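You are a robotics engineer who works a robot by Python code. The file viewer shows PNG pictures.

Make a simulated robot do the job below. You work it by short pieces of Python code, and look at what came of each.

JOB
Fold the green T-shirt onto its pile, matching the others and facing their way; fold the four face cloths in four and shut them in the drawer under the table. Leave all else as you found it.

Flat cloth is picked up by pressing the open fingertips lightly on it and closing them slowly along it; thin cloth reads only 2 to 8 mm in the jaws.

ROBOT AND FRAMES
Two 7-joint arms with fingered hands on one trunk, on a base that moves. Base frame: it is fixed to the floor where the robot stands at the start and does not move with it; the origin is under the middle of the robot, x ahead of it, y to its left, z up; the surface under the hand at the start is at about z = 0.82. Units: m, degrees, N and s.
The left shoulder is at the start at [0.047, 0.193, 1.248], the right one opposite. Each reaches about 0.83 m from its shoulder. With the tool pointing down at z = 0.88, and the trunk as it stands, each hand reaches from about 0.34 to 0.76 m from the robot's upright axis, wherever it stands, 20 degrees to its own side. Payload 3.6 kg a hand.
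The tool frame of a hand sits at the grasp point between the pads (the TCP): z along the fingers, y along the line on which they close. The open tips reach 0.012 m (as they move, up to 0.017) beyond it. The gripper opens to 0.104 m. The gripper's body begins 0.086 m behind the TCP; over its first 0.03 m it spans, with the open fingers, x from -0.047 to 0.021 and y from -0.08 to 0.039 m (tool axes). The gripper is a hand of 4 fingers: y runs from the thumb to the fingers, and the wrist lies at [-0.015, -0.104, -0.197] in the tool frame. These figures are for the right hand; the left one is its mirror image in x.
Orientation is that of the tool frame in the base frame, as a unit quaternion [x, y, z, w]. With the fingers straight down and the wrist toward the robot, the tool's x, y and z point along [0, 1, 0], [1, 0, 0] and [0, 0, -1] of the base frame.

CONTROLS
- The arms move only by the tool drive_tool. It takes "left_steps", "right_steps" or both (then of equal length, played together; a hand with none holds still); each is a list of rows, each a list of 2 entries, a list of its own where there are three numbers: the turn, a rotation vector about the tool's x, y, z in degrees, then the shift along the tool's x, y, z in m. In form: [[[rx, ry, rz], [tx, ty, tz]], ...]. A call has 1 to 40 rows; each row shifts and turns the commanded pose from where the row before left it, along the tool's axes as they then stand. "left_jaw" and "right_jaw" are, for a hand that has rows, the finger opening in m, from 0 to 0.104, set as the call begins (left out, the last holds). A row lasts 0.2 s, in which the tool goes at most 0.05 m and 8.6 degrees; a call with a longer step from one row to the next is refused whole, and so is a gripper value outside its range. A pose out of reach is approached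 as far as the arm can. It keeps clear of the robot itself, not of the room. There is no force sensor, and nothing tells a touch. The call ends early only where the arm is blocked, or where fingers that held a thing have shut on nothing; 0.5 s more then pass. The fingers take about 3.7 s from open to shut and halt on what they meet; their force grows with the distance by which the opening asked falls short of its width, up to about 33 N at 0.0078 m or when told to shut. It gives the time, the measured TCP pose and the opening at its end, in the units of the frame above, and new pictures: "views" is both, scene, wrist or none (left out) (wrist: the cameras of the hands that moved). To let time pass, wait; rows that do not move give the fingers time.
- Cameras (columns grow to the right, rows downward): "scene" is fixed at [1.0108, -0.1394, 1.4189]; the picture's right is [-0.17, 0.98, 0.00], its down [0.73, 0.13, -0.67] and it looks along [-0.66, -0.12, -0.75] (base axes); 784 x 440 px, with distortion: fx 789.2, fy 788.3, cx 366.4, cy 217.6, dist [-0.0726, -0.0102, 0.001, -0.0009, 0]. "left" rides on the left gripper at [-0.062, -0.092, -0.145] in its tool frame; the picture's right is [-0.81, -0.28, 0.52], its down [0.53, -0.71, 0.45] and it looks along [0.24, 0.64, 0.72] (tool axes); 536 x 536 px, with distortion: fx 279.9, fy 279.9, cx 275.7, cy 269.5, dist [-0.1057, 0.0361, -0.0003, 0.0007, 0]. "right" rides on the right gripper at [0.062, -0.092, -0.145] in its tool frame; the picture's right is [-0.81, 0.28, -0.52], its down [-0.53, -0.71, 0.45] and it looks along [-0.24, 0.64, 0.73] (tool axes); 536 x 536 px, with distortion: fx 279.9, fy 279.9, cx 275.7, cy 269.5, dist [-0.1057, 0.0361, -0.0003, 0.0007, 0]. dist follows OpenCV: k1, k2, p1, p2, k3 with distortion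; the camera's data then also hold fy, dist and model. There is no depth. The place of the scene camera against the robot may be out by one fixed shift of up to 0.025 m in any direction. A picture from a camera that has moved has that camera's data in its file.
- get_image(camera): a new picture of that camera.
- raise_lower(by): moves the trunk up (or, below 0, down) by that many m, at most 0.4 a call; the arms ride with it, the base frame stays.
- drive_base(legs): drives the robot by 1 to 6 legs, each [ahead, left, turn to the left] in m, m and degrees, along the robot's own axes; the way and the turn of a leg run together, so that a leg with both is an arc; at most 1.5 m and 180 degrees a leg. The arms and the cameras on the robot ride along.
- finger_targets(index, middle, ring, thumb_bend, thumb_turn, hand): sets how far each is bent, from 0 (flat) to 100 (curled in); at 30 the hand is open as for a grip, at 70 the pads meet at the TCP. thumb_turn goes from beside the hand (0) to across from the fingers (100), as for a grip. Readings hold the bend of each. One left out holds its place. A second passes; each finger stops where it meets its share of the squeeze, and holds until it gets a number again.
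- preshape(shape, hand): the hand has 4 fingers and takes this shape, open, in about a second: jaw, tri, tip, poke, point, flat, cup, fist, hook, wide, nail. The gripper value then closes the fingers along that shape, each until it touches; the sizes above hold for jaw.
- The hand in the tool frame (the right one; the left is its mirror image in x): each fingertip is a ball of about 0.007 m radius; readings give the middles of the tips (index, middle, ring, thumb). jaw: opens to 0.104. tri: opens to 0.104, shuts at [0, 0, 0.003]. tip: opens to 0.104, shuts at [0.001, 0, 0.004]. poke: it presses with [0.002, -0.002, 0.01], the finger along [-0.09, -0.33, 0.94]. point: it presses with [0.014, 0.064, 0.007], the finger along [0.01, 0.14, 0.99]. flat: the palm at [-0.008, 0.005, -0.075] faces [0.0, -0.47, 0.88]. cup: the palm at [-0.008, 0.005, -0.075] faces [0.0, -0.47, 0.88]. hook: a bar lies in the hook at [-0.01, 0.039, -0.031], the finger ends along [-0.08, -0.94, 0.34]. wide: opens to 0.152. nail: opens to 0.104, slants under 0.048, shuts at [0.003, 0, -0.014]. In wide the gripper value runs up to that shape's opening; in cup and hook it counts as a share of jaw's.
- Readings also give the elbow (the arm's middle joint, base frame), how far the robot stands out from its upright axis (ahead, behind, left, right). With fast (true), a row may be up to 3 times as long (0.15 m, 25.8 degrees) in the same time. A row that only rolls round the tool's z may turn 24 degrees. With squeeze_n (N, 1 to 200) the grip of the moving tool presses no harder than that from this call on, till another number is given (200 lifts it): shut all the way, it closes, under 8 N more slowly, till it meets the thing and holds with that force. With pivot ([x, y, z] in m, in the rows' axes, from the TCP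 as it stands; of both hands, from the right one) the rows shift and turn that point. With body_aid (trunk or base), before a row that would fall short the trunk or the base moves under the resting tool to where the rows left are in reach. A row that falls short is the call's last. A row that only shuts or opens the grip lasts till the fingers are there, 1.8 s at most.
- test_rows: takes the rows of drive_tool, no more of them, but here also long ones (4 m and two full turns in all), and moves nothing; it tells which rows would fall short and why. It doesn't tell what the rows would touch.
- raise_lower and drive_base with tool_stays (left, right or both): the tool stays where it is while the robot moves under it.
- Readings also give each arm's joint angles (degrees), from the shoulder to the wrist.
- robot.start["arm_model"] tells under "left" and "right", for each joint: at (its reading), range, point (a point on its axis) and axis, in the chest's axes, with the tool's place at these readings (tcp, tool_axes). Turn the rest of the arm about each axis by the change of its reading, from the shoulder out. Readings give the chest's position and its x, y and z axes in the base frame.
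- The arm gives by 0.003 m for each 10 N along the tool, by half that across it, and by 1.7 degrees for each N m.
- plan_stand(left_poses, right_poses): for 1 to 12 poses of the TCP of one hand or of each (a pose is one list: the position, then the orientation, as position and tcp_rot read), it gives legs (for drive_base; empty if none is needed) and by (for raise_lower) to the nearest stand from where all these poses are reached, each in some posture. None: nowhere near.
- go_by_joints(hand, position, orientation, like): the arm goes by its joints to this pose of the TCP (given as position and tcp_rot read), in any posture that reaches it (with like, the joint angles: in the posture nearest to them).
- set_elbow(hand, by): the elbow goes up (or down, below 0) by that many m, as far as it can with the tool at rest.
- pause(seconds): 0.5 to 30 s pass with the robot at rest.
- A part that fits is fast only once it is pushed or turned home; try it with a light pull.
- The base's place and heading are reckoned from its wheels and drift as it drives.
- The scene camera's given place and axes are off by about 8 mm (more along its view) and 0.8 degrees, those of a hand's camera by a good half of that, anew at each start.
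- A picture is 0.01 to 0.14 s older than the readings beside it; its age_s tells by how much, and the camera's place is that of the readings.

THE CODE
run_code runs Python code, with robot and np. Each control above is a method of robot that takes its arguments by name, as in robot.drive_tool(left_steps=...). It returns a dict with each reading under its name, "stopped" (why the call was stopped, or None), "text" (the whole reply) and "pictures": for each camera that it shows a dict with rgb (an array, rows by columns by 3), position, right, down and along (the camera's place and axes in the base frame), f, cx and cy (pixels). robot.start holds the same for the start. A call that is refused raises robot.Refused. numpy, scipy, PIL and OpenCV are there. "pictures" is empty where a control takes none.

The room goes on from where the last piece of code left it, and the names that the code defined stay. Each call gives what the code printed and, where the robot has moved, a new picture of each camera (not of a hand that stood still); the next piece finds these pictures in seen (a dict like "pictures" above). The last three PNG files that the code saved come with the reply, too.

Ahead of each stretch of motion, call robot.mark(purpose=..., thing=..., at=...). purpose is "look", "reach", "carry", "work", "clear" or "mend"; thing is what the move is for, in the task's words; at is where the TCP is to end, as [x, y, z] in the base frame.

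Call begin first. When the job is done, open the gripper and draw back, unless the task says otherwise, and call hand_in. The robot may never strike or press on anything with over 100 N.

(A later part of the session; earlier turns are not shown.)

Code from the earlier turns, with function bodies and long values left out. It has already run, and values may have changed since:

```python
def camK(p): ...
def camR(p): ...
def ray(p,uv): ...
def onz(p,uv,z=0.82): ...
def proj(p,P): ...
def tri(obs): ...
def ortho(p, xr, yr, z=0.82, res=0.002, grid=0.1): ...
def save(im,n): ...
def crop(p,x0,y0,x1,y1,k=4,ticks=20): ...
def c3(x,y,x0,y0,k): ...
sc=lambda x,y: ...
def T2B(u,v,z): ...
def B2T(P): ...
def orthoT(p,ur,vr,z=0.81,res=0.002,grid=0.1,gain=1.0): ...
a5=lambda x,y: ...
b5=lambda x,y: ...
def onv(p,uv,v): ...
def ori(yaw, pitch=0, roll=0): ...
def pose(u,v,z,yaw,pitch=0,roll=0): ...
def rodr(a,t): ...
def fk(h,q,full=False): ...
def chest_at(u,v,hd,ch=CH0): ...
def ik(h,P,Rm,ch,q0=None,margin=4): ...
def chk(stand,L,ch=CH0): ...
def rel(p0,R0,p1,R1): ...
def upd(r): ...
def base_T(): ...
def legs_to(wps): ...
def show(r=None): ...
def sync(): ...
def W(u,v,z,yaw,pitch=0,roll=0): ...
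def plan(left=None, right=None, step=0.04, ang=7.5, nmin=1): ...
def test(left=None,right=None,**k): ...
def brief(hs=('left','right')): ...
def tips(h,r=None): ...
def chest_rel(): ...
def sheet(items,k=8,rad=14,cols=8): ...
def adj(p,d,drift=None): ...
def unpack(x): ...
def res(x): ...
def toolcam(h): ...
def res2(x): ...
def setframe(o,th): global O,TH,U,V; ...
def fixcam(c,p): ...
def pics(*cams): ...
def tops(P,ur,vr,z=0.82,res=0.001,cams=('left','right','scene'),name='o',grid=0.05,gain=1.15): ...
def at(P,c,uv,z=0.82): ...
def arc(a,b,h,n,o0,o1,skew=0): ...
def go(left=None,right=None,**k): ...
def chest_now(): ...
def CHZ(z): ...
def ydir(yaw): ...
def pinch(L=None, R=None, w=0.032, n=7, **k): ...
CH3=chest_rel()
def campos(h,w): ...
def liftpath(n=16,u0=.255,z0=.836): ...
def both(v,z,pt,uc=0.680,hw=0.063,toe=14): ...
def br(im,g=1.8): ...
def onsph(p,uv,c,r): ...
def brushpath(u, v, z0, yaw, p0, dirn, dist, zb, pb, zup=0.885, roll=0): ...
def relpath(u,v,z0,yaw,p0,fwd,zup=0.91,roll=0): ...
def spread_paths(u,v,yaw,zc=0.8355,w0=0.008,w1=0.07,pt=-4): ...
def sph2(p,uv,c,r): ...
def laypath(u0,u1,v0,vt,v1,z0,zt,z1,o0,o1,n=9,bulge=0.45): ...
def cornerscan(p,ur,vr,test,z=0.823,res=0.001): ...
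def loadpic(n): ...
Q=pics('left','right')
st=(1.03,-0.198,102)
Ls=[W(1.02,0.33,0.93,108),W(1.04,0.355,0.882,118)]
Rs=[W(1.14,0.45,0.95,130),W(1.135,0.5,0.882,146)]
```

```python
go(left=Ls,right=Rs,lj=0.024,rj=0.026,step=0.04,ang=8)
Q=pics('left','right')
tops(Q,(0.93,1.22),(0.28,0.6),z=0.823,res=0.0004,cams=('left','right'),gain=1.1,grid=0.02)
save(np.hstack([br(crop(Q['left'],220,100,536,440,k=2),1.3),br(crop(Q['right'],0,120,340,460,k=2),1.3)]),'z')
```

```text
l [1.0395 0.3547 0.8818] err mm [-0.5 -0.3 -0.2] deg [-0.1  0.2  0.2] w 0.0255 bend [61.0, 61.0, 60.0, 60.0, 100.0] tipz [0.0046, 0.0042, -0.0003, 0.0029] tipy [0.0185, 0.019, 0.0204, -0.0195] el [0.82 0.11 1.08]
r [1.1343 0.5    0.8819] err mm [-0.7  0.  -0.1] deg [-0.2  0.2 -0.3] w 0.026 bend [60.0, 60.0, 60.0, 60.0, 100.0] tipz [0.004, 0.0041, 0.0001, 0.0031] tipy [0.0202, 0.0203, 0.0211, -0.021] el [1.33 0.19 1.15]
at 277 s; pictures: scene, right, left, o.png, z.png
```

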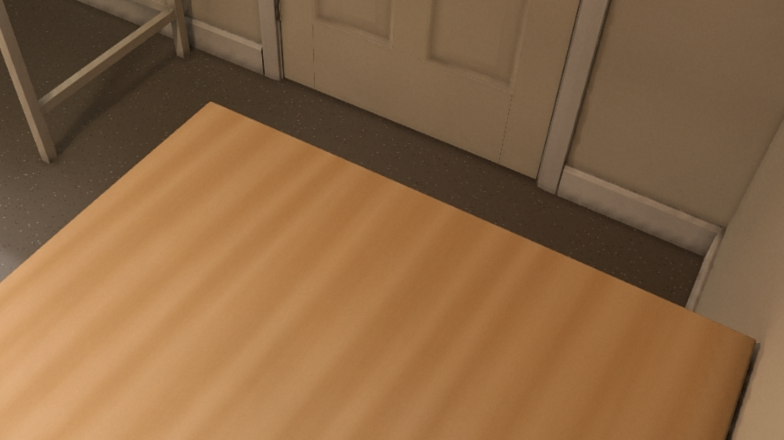

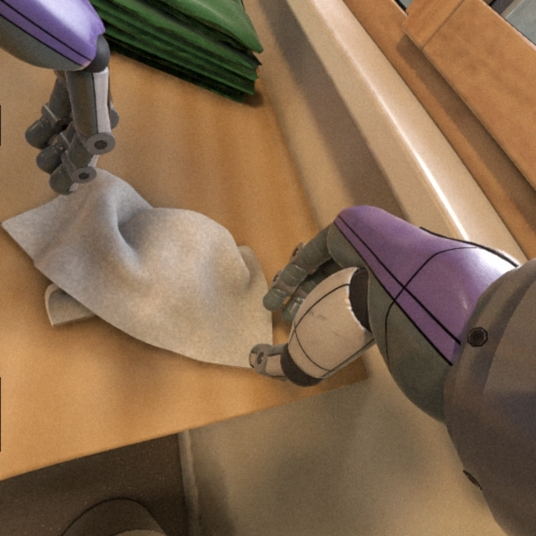

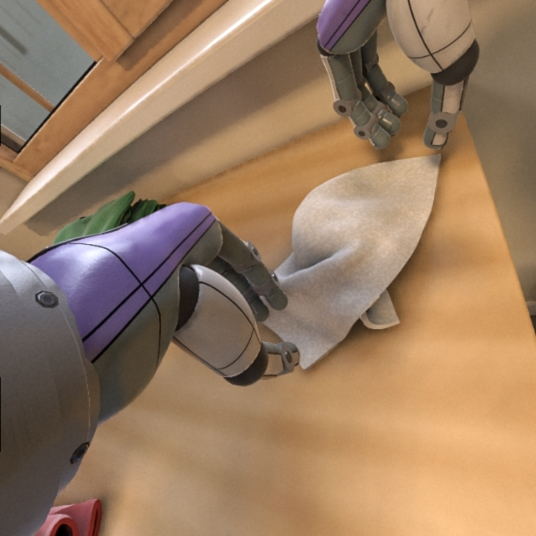

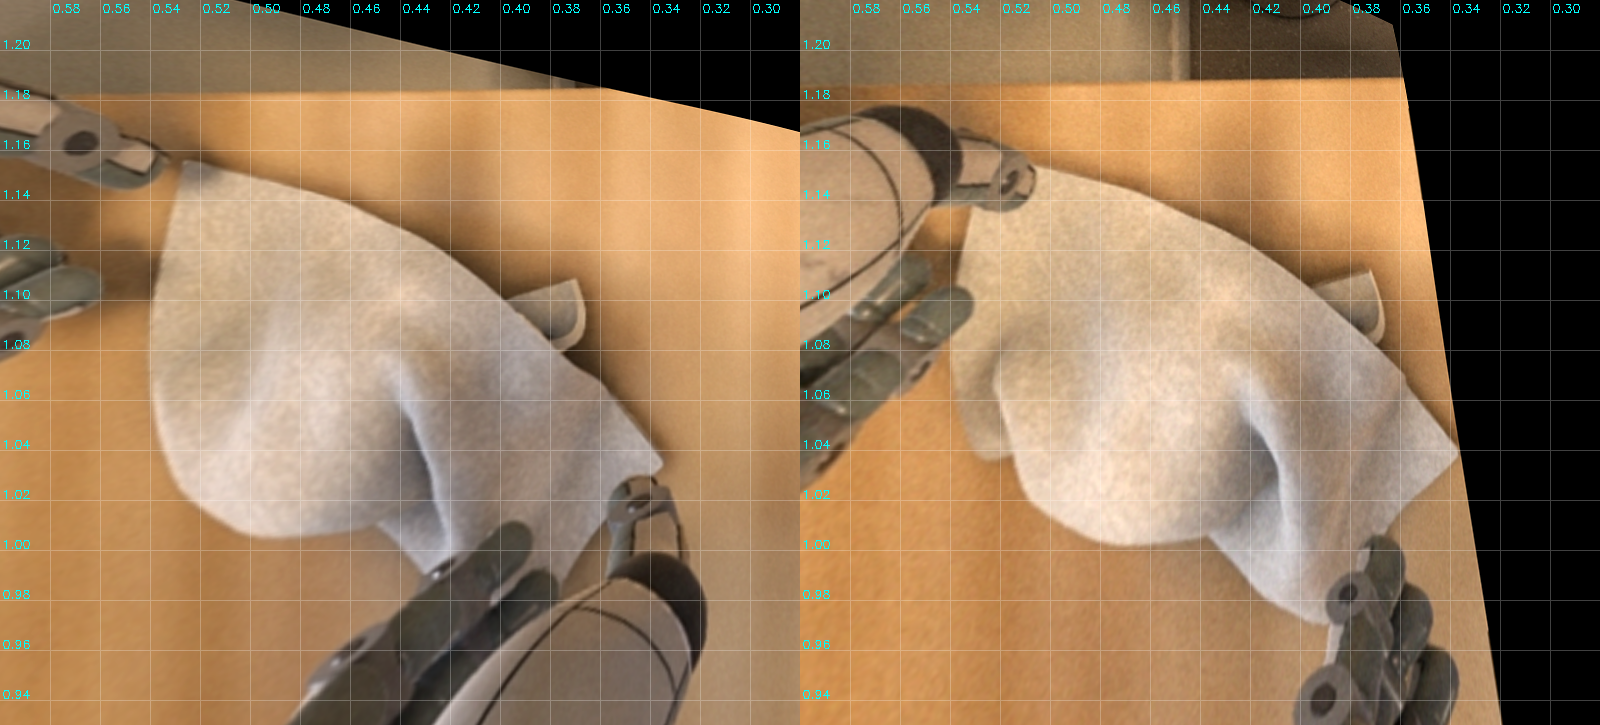

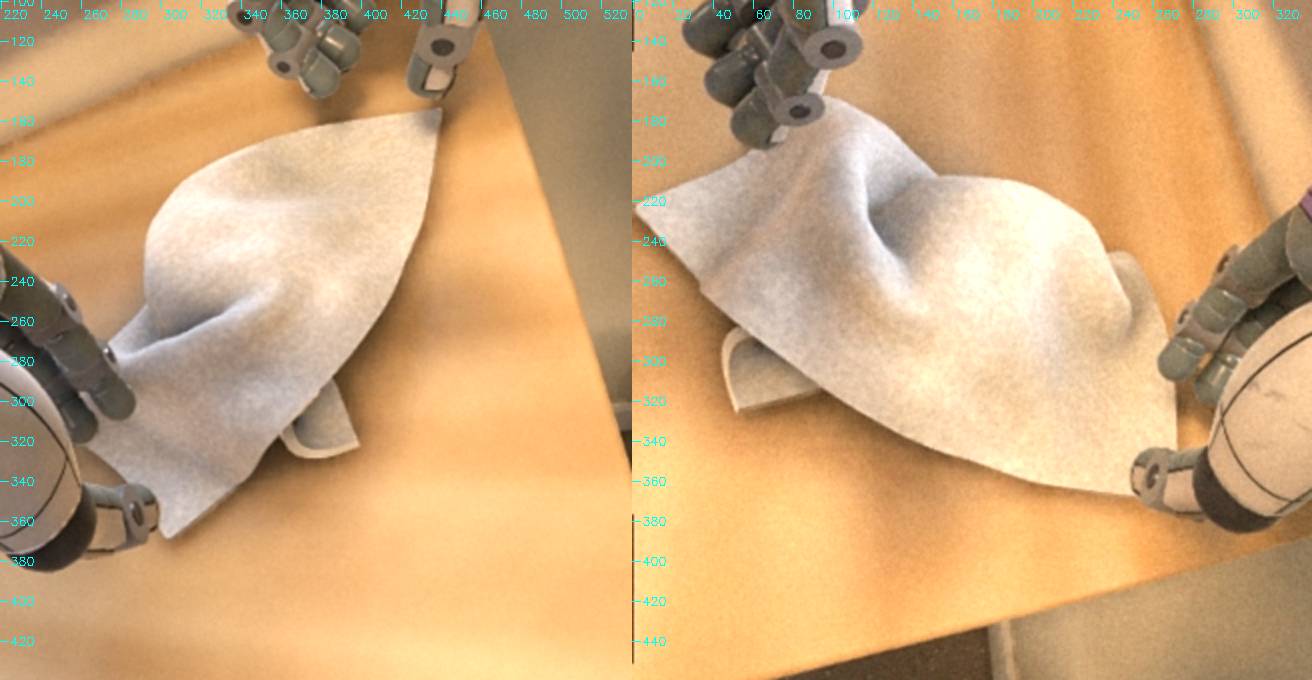

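```python
robot.mark(purpose='reach',thing='white face cloth corners',at=list(map(float,T2B(1.13,0.513,0.8315))))
pinch(L=(1.0414,0.355,0.8315,118,0.008),R=(1.1377,0.508,0.8315,146,0.010),w=0.03)
Q=pics('left','right')
save(np.hstack([br(crop(Q['left'],220,240,380,400,k=4),1.3),br(crop(Q['right'],160,240,320,400,k=4),1.3)]),'z')
```

```text
l [1.0409 0.3553 0.8335] err mm [-0.5  0.3  2. ] deg [-0.3  0.1  0.2] w 0.0257 bend [61.0, 61.0, 60.0, 60.0, 100.0] tipz [0.0046, 0.0038, -0.0003, 0.0029] tipy [0.0185, 0.0187, 0.0204, -0.0195] el [0.83 0.11 1.07]
r [1.1365 0.508  0.8341] err mm [-1.2  0.   2.6] deg [-0.4  0.  -0.2] w 0.026 bend [61.0, 61.0, 60.0, 60.0, 100.0] tipz [0.004, 0.0042, 0.0001, 0.0031] tipy [0.0202, 0.0188, 0.0211, -0.021] el [1.3  0.19 1.12]
l [1.0374 0.3624 0.8342] err mm [-0.2  0.4  2.7] deg [-0.3 -0.   0.3] w 0.0 bend [70.0, 71.0, 72.0, 70.0, 100.0] tipz [0.0041, 0.0047, 0.0009, 0.0038] tipy [0.0039, 0.0046, 0.0004, -0.0113] el [0.83 0.11 1.07]
r [1.1281 0.5143 0.8348] err mm [-1.3  0.7  3.3] deg [-0.4  0.  -0.2] w 0.0 bend [70.0, 71.0, 71.0, 70.0, 100.0] tipz [0.0045, 0.0044, -0.0006, 0.0037] tipy [0.0054, 0.003, 0.0016, -0.0126] el [1.28 0.2  1.12]
at 280 s; pictures: scene, right, left, z.png
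```

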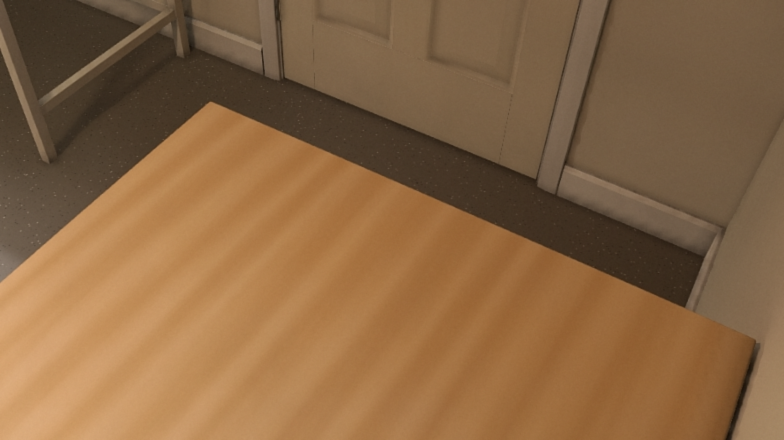

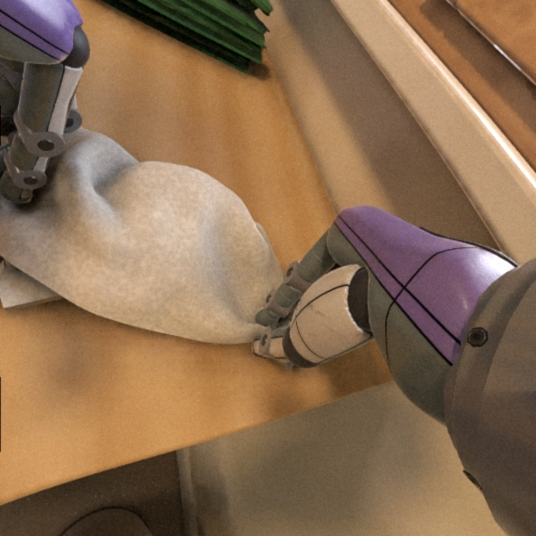

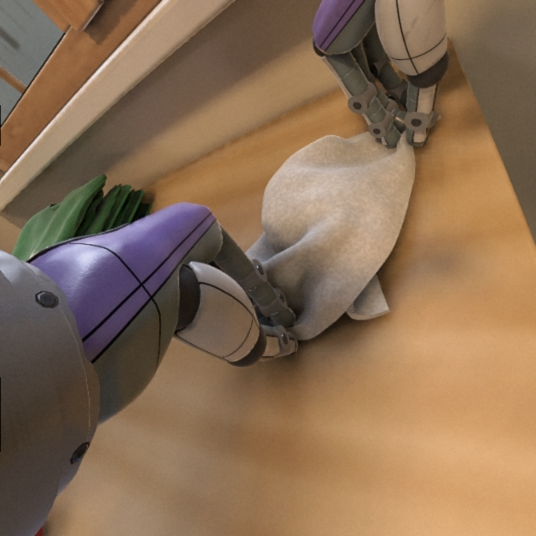

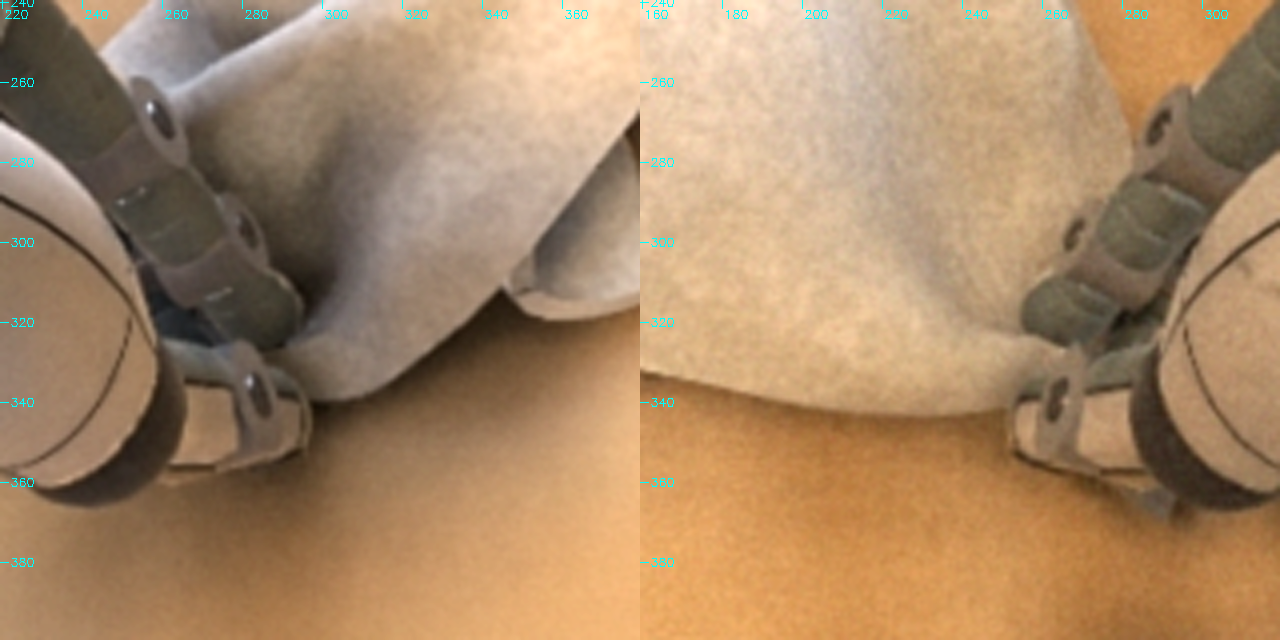

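```python
L0=np.array([1.0376,0.362]);R0=np.array([1.1294,0.5136]);m0=(L0+R0)/2;m1=np.array([0.96,0.27]);a0=np.arctan2(*(R0-L0)[::-1]);l0=np.linalg.norm(R0-L0)
Ls=[];Rs=[];n=14
for i in range(1,n+1):
    t=i/n;s=t*t*(3-2*t);z=0.834+(1.115-0.834)*np.sin(t*np.pi/2)**1.2;m=m0+(m1-m0)*s;a=a0*(1-s);l=l0+(0.197-l0)*min(1,1.5*t);d=np.array([np.cos(a),np.sin(a)])*l/2
    Ls.append(W(*(m-d),z,118+(78-118)*s,10*s));Rs.append(W(*(m+d),z,146+(96-146)*s,10*s))
test(left=Ls,right=Rs,step=0.04,ang=8)
robot.mark(purpose='work',thing='white face cloth',at=list(map(float,Rs[-1][0])))
go(left=Ls,right=Rs,step=0.04,ang=8)
Q=pics('left','right')
save(np.hstack([br(Q['left']['rgb'],1.2),br(Q['right']['rgb'],1.2)]),'lr')
```

```text
14 rows: every row is in reach
left fingertips at the last pose, as now bent (base frame): [[1.209, -0.512, 1.112], [1.196, -0.504, 1.113], [1.178, -0.495, 1.114], [1.198, -0.518, 1.11]]
right fingertips at the last pose, as now bent (base frame): [[1.381, -0.577, 1.111], [1.394, -0.583, 1.111], [1.411, -0.591, 1.115], [1.382, -0.592, 1.109]]
l [0.8614 0.2695 1.1155] err mm [-0.1 -0.5  0.5] deg [-0.1 -0.  -0.1] w 0.0 bend [68.0, 71.0, 72.0, 70.0, 100.0] tipz [0.0044, 0.003, 0.0009, 0.0036] tipy [0.0045, 0.0016, 0.0004, -0.0094] el [0.58 0.01 1.18]
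r [1.0589 0.2697 1.1152] err mm [ 0.4 -0.3  0.2] deg [-0.1  0.4  0. ] w 0.0 bend [69.0, 71.0, 72.0, 70.0, 100.0] tipz [0.0054, 0.0035, -0.0006, 0.0042] tipy [0.0034, 0.0037, -0.0004, -0.0075] el [1.38 0.16 1.3 ]
at 284 s; pictures: scene, right, left, lr.png
```

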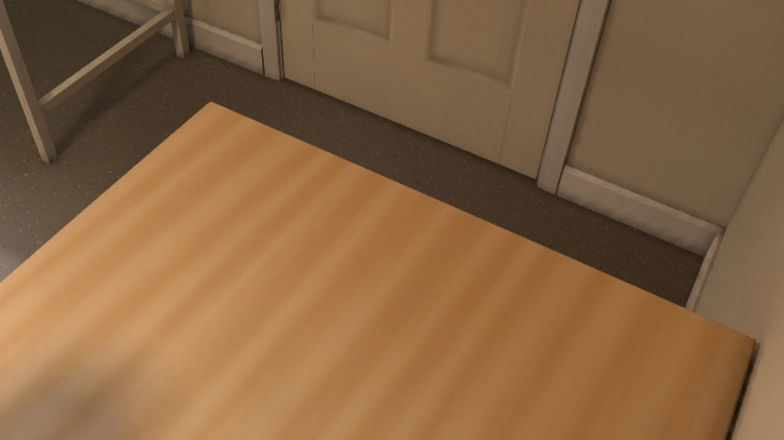

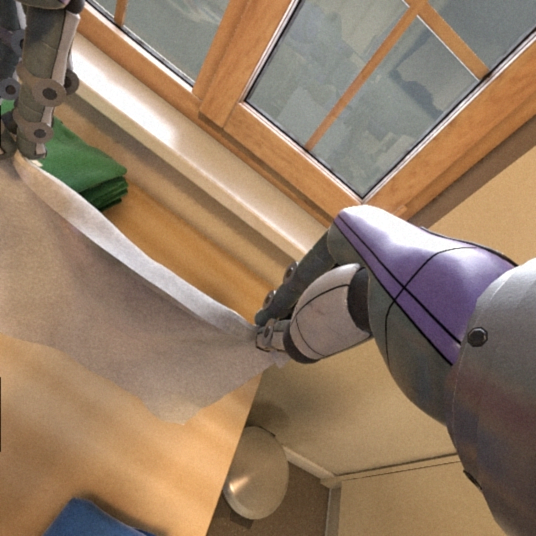

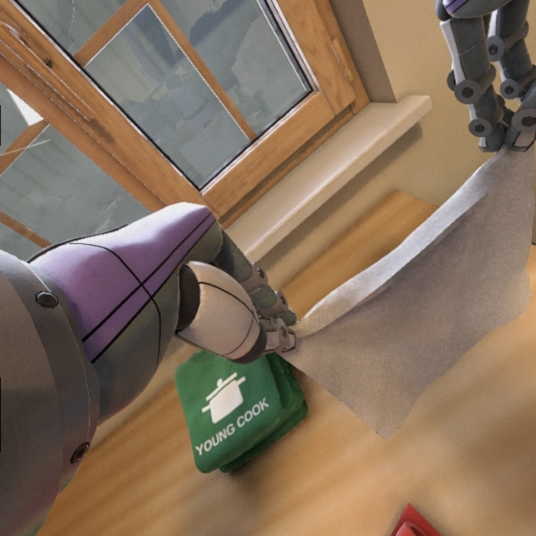

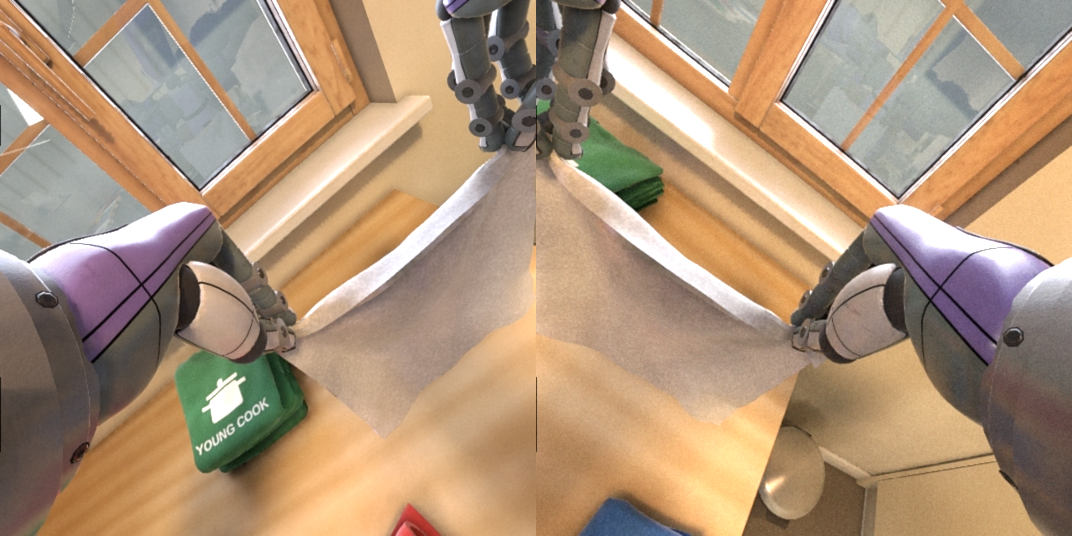

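```python
Q=pics('left','right')
save(np.hstack([br(crop(Q['left'],256,130,536,460,k=3),1.25),br(crop(Q['right'],0,130,300,460,k=3),1.25)]),'z')
def onplane_v(p,uv,v):
    o=B2T(p['position']);d=B2T(np.array(p['position'])+ray(p,uv)[0])-o;return o+d*(v-o[1])/d[1]
print(onplane_v(Q['left'],(386,438),0.275),onplane_v(Q['right'],(183,424),0.275))
for a,b in (((530,300),(183,424)),((530,300),(160,415)),((490,333),(150,403))):
    X,e=tri([(Q['left'],a),(Q['right'],b)]);print(B2T(X),e)
```

```text
[0.8279 0.275  0.7635] [1.0898 0.275  0.8461]
[1.089  0.2727 0.8501] [0.0009, 0.0009]
[1.0466 0.2415 0.9388] [0.0007, 0.0007]
[1.0417 0.2908 0.7962] [0.0012, 0.0012]
at 286 s; pictures: z.png
```

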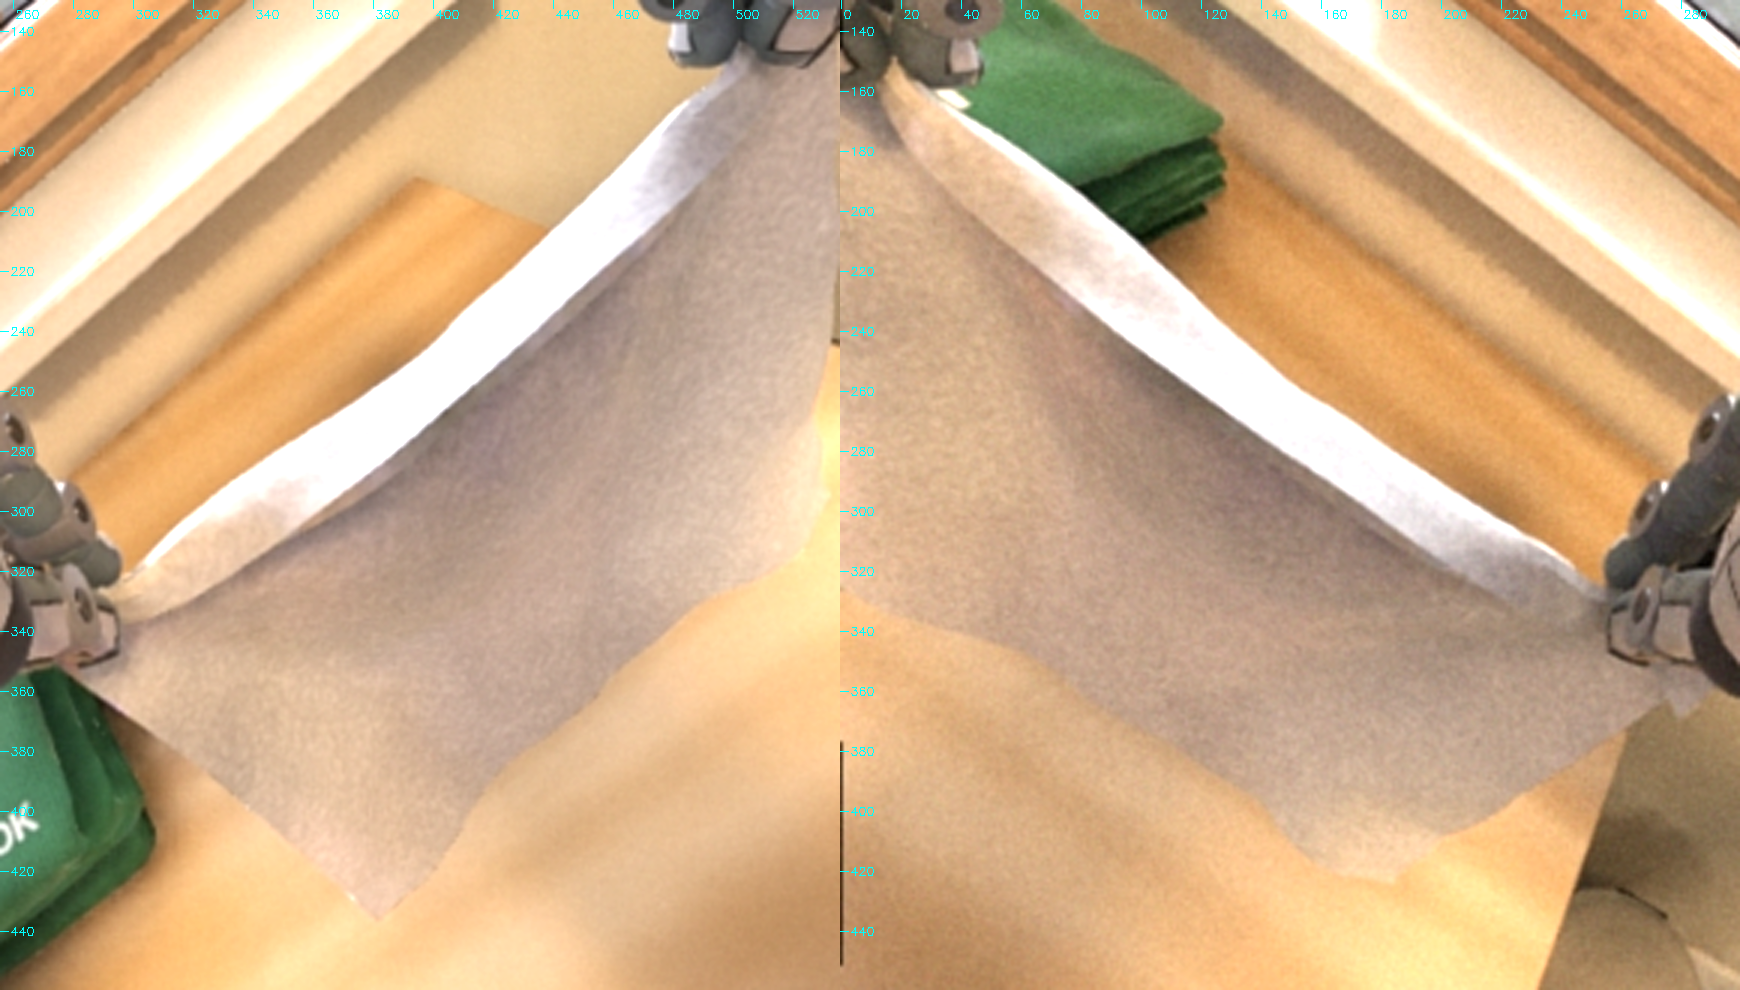

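```python
Ls=laypath(0.861,0.860,0.27,0.25,0.458,1.115,1.06,0.872,(78,10,0),(84,16,0))
Rs=laypath(1.059,1.061,0.27,0.25,0.458,1.115,1.06,0.872,(96,10,0),(96,16,0))
rows,_=plan(Ls,Rs,step=0.04,ang=8);t=robot.test_rows(left_steps=rows['left'],right_steps=rows['right'])['text'];print(t[:200])
if 'every row' in t:
    robot.mark(purpose='work',thing='white face cloth',at=list(map(float,Rs[-1][0])))
    go(left=Ls,right=Rs,step=0.04,ang=8)
    Q=pics('left','right')
    tops(Q,(0.76,1.18),(0.15,0.55),z=0.821,res=0.0006,cams=('left','right'),gain=1.0)
```

```text
every row is in reach
left fingertips at the last pose, as now bent (base frame): [[1.278, -0.334, 0.869], [1.263, -0.328, 0.87], [1.245, -0.322, 0.872], [1.267, -0.342, 0.866]]
right fingertips at th
l [0.8595 0.4579 0.873 ] err mm [-0.5 -0.1  1. ] deg [-0.  -0.1  0.1] w 0.0 bend [68.0, 71.0, 72.0, 70.0, 100.0] tipz [0.0044, 0.003, 0.0009, 0.0036] tipy [0.0045, 0.0016, 0.0004, -0.0094] el [0.68 0.06 1.07]
r [1.0608 0.4572 0.8721] err mm [-0.2 -0.8  0.1] deg [ 0.1  0.  -0.2] w 0.0 bend [69.0, 71.0, 72.0, 70.0, 100.0] tipz [0.0054, 0.0035, -0.0006, 0.0028] tipy [0.0034, 0.0037, -0.0004, -0.0077] el [1.33 0.19 1.16]
at 289 s; pictures: scene, right, left, o.png
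```

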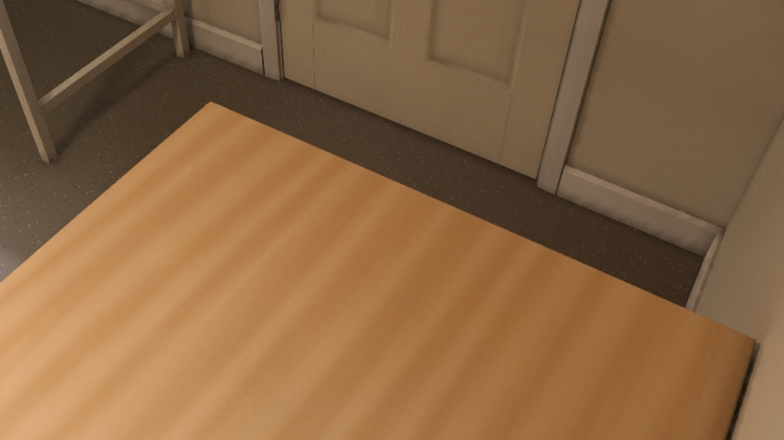

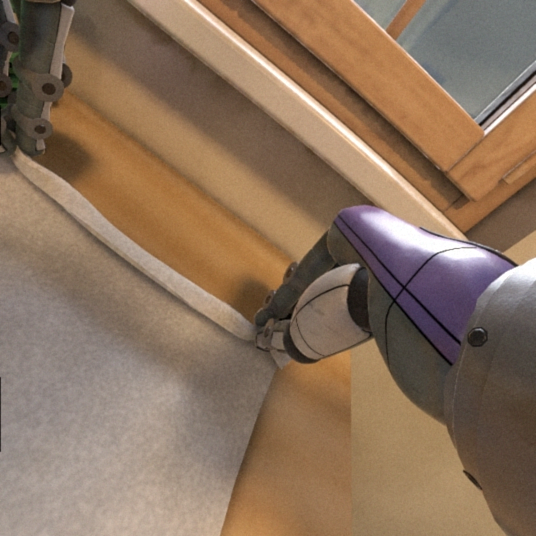

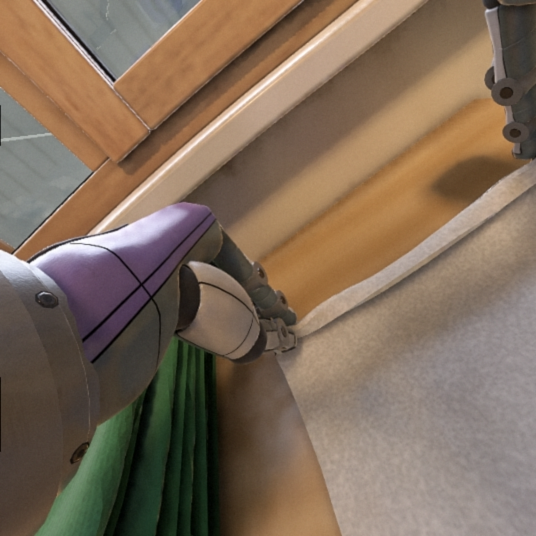

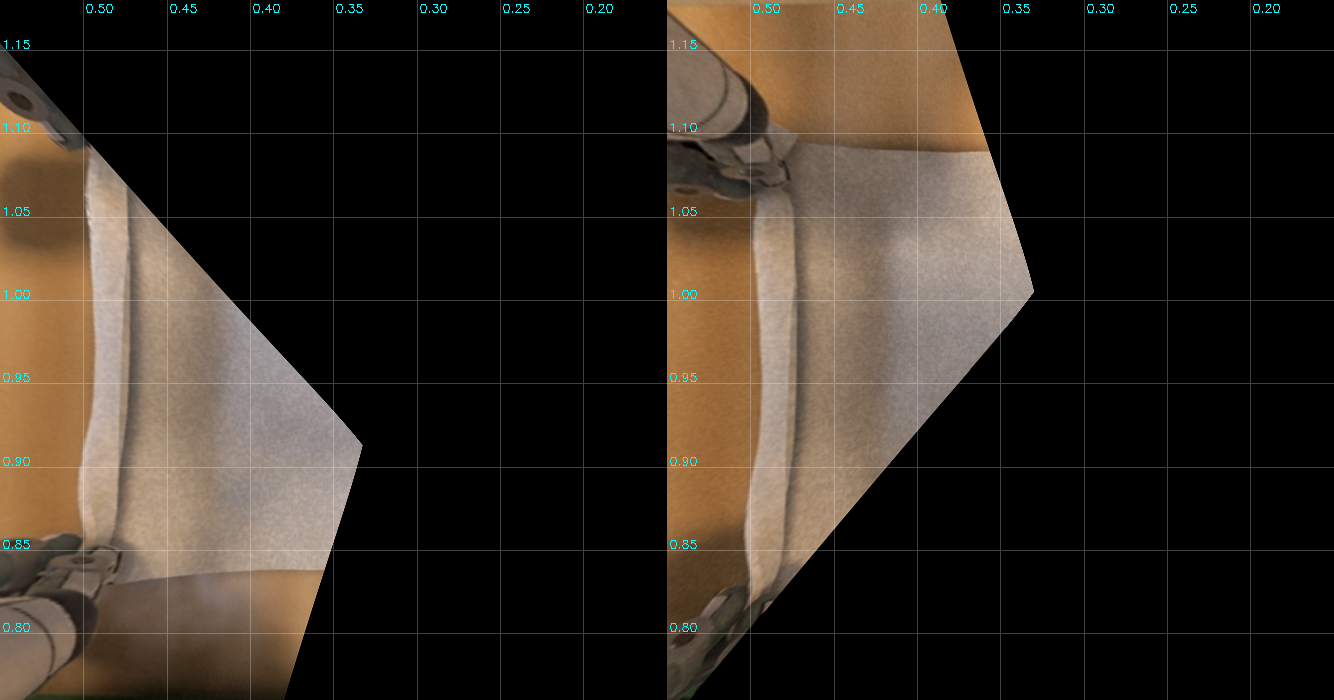

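```python
Ls=[W(0.86,0.445,0.893,85,12),W(0.86,0.42,0.910,86,8),W(0.86,0.39,0.920,87,3),W(0.86,0.36,0.920,88,-2),W(0.86,0.335,0.911,88,-5)]
Rs=[W(1.061,0.445,0.893,95,12),W(1.061,0.42,0.910,94,8),W(1.061,0.39,0.920,93,3),W(1.061,0.36,0.920,92,-2),W(1.061,0.335,0.911,92,-5)]
robot.mark(purpose='work',thing='white face cloth first fold',at=list(map(float,T2B(1.061,0.285,0.846))))
go(left=Ls,right=Rs,step=0.04,ang=8)
Q=pics('left','right')
tops(Q,(0.76,1.18),(0.15,0.55),z=0.821,res=0.0006,cams=('left','right'),gain=1.0)
```

```text
l [0.8598 0.3351 0.9114] err mm [-0.2  0.1  0.4] deg [-0.2 -0.1 -0.3] w 0.0 bend [69.0, 71.0, 72.0, 70.0, 100.0] tipz [0.0044, 0.003, 0.0009, 0.0036] tipy [0.0045, 0.0016, 0.0004, -0.0094] el [0.64 0.04 1.1 ]
r [1.0609 0.3346 0.9111] err mm [-0.1 -0.4  0.1] deg [0.1 0.2 0.1] w 0.0 bend [69.0, 71.0, 72.0, 70.0, 100.0] tipz [0.0054, 0.0035, -0.0006, 0.004] tipy [0.0034, 0.0037, -0.0004, -0.0084] el [1.35 0.19 1.21]
at 290 s; pictures: scene, right, left, o.png
```

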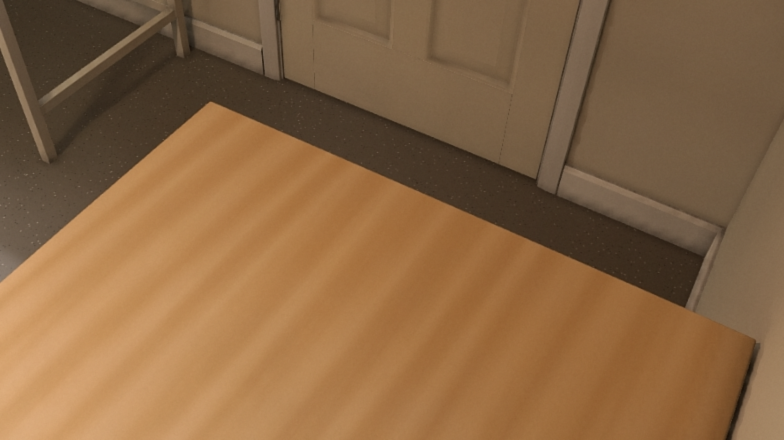

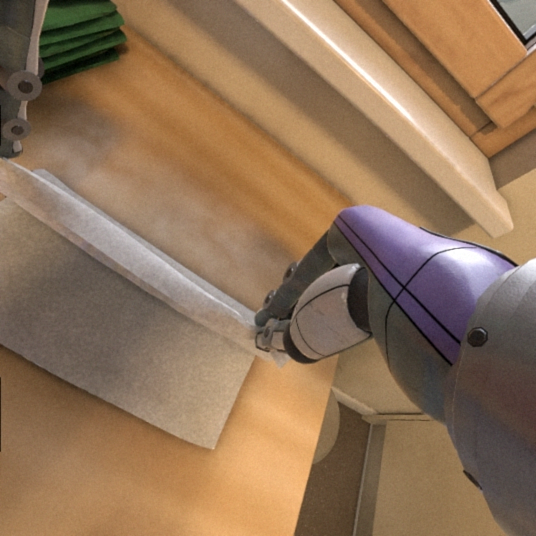

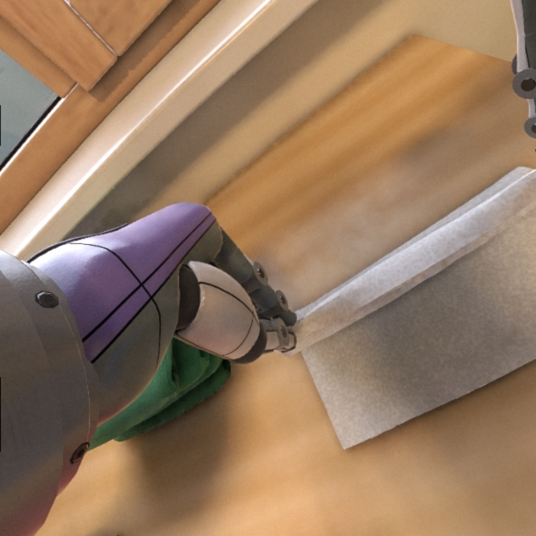

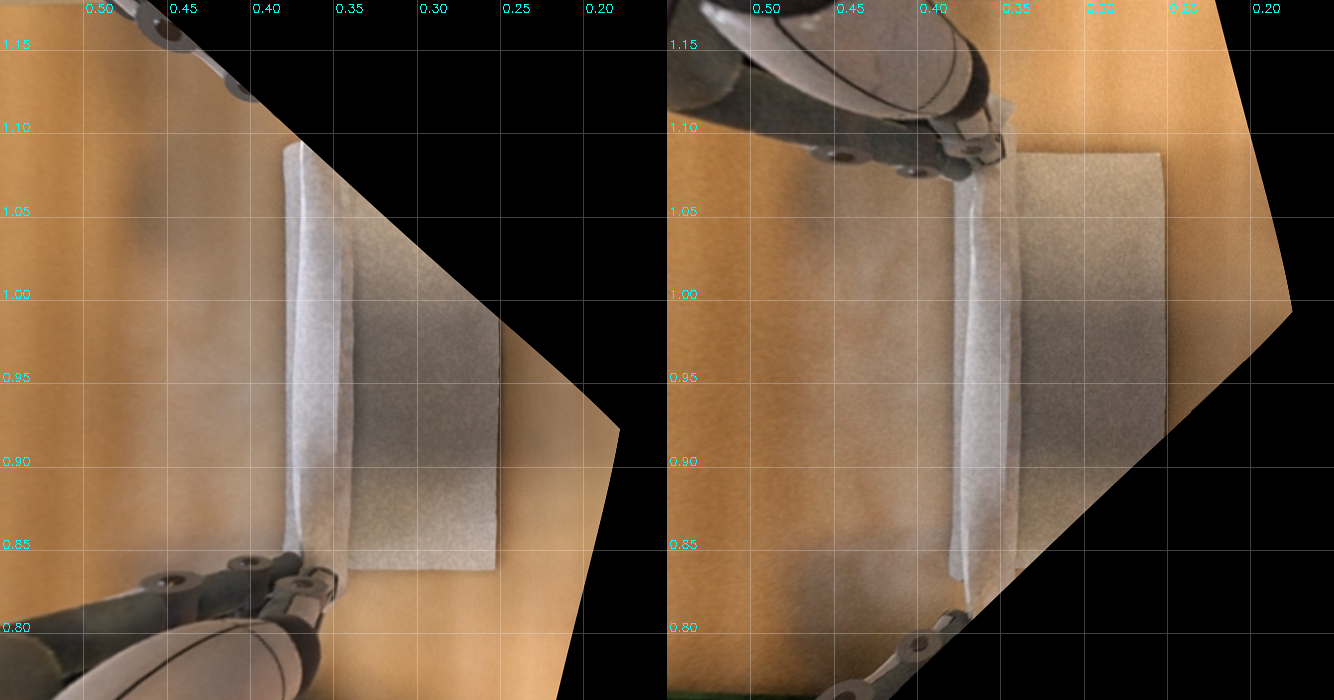

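```python
Ls=[W(0.86,0.312,0.893,89,-6),W(0.86,0.293,0.872,90,-6),W(0.86,0.283,0.854,90,-5),W(0.86,0.280,0.843,90,-4)]
Rs=[W(1.061,0.312,0.893,91,-6),W(1.061,0.293,0.872,90,-6),W(1.061,0.283,0.854,90,-5),W(1.061,0.280,0.843,90,-4)]
go(left=Ls,right=Rs,step=0.04,ang=8)
Q=pics('left','right')
tops(Q,(0.76,1.18),(0.15,0.55),z=0.823,res=0.0006,cams=('left','right'),gain=1.0)
```

```text
l [0.8597 0.2806 0.8439] err mm [-0.3  0.6  0.9] deg [ 0.3  0.1 -0.2] w 0.0 bend [69.0, 71.0, 72.0, 70.0, 100.0] tipz [0.0044, 0.003, 0.0009, 0.0036] tipy [0.0045, 0.0016, 0.0004, -0.0094] el [0.62 0.01 1.07]
r [1.0608 0.2796 0.8437] err mm [-0.2 -0.4  0.7] deg [ 0.1  0.1 -0. ] w 0.0 bend [69.0, 71.0, 72.0, 70.0, 100.0] tipz [0.0054, 0.0035, -0.0006, 0.004] tipy [0.0034, 0.0037, -0.0004, -0.0084] el [1.34 0.19 1.17]
at 292 s; pictures: scene, right, left, o.png
```

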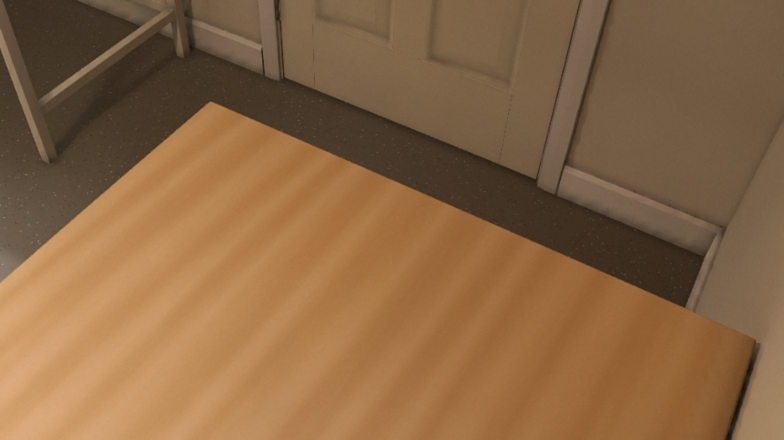

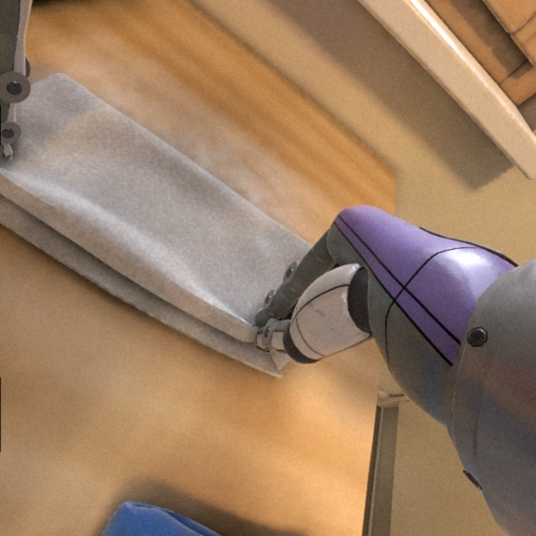

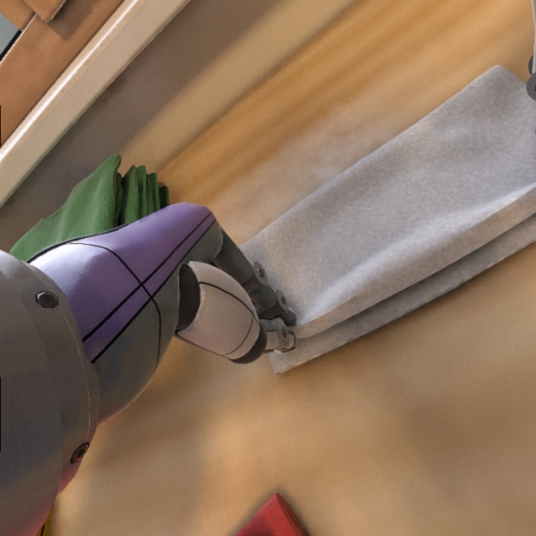

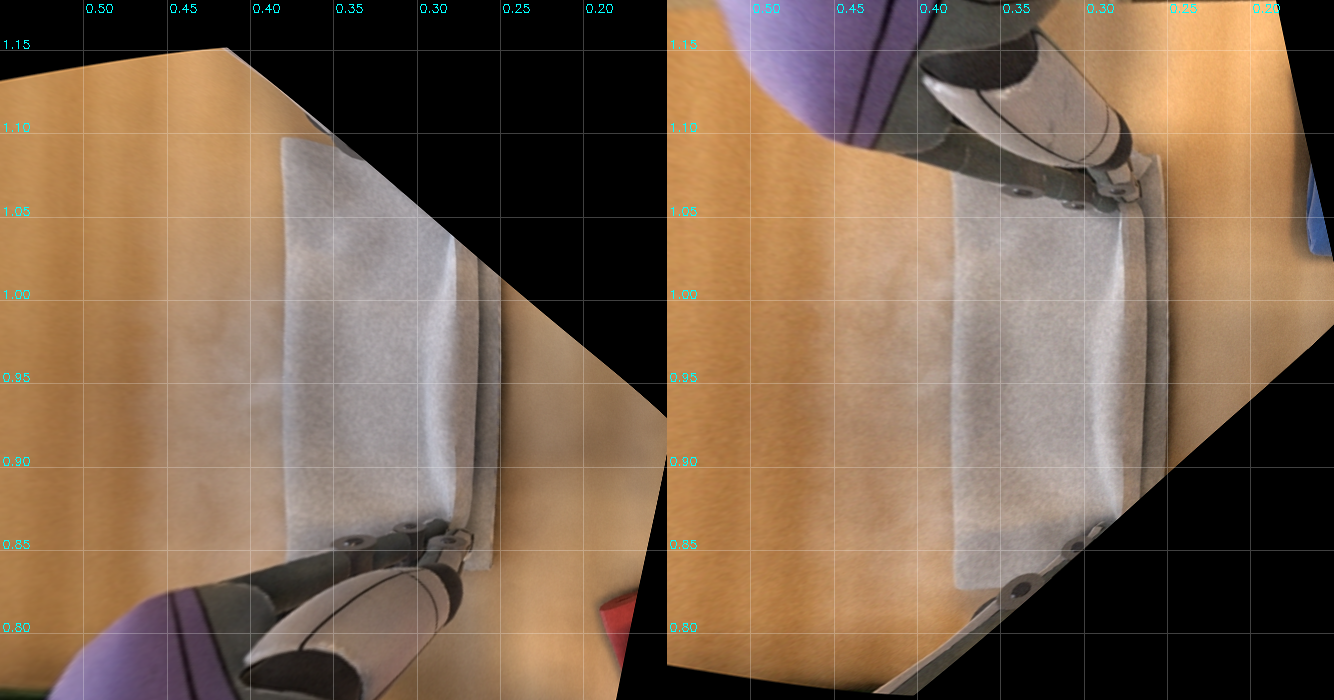

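```python
robot.mark(purpose='clear',thing='white face cloth',at=list(map(float,T2B(1.061,0.27,0.89))))
Ls=[W(0.86,0.280,0.843,90,-4),W(0.86,0.279,0.843,90,-4),W(0.86,0.277,0.845,90,-3),W(0.86,0.275,0.85,90,-2),W(0.86,0.273,0.86,90,0),W(0.86,0.27,0.88,88,0)]
Rs=[W(1.061,0.280,0.843,90,-4),W(1.061,0.279,0.843,90,-4),W(1.061,0.277,0.845,90,-3),W(1.061,0.275,0.85,90,-2),W(1.061,0.273,0.86,90,0),W(1.061,0.273,0.88,94,0)]
Ls+=[W(0.80,0.24,0.96,55,0),W(0.76,0.22,0.985,25,0)];Rs+=[W(1.064,0.295,0.895,140,4),W(1.067,0.31,0.865,180,7)]
rows,_=plan(Ls,Rs,step=0.04,ang=8);t=robot.test_rows(left_steps=rows['left'],right_steps=rows['right'])['text'];print(t[:300])
if 'every row' in t:
    go(left=Ls,right=Rs,lj=0.034,rj=0.044,step=0.04,ang=8)
    Q=pics('left','right')
    tops(Q,(0.76,1.18),(0.15,0.5),z=0.823,res=0.0006,cams=('left','right'),gain=1.0)
```

```text
every row is in reach
left fingertips at the last pose, as now bent (base frame): [[1.093, -0.526, 0.981], [1.09, -0.51, 0.983], [1.087, -0.491, 0.985], [1.08, -0.521, 0.982]]
right fingertips at the last pose, as now bent (base frame): [[1.401, -0.553, 0.861], [1.407, -0.539, 0.862], [1.418, -0.524
l [0.7599 0.22   0.9859] err mm [-0.1  0.   0.9] deg [-0.2  0.1 -0.1] w 0.0352 bend [57.0, 57.0, 57.0, 56.0, 100.0] tipz [0.0044, 0.004, 0.0002, 0.0032] tipy [0.024, 0.0242, 0.0242, -0.0257] el [ 0.54 -0.08  1.16]
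r [1.0672 0.3097 0.8647] err mm [ 0.2 -0.3 -0.3] deg [-0.1  0.  -0.1] w 0.0425 bend [53.0, 53.0, 53.0, 54.0, 100.0] tipz [0.0039, 0.0038, -0.0002, 0.0027] tipy [0.0291, 0.029, 0.0301, -0.0304] el [1.4  0.16 1.17]
at 297 s; pictures: scene, right, left, o.png
```

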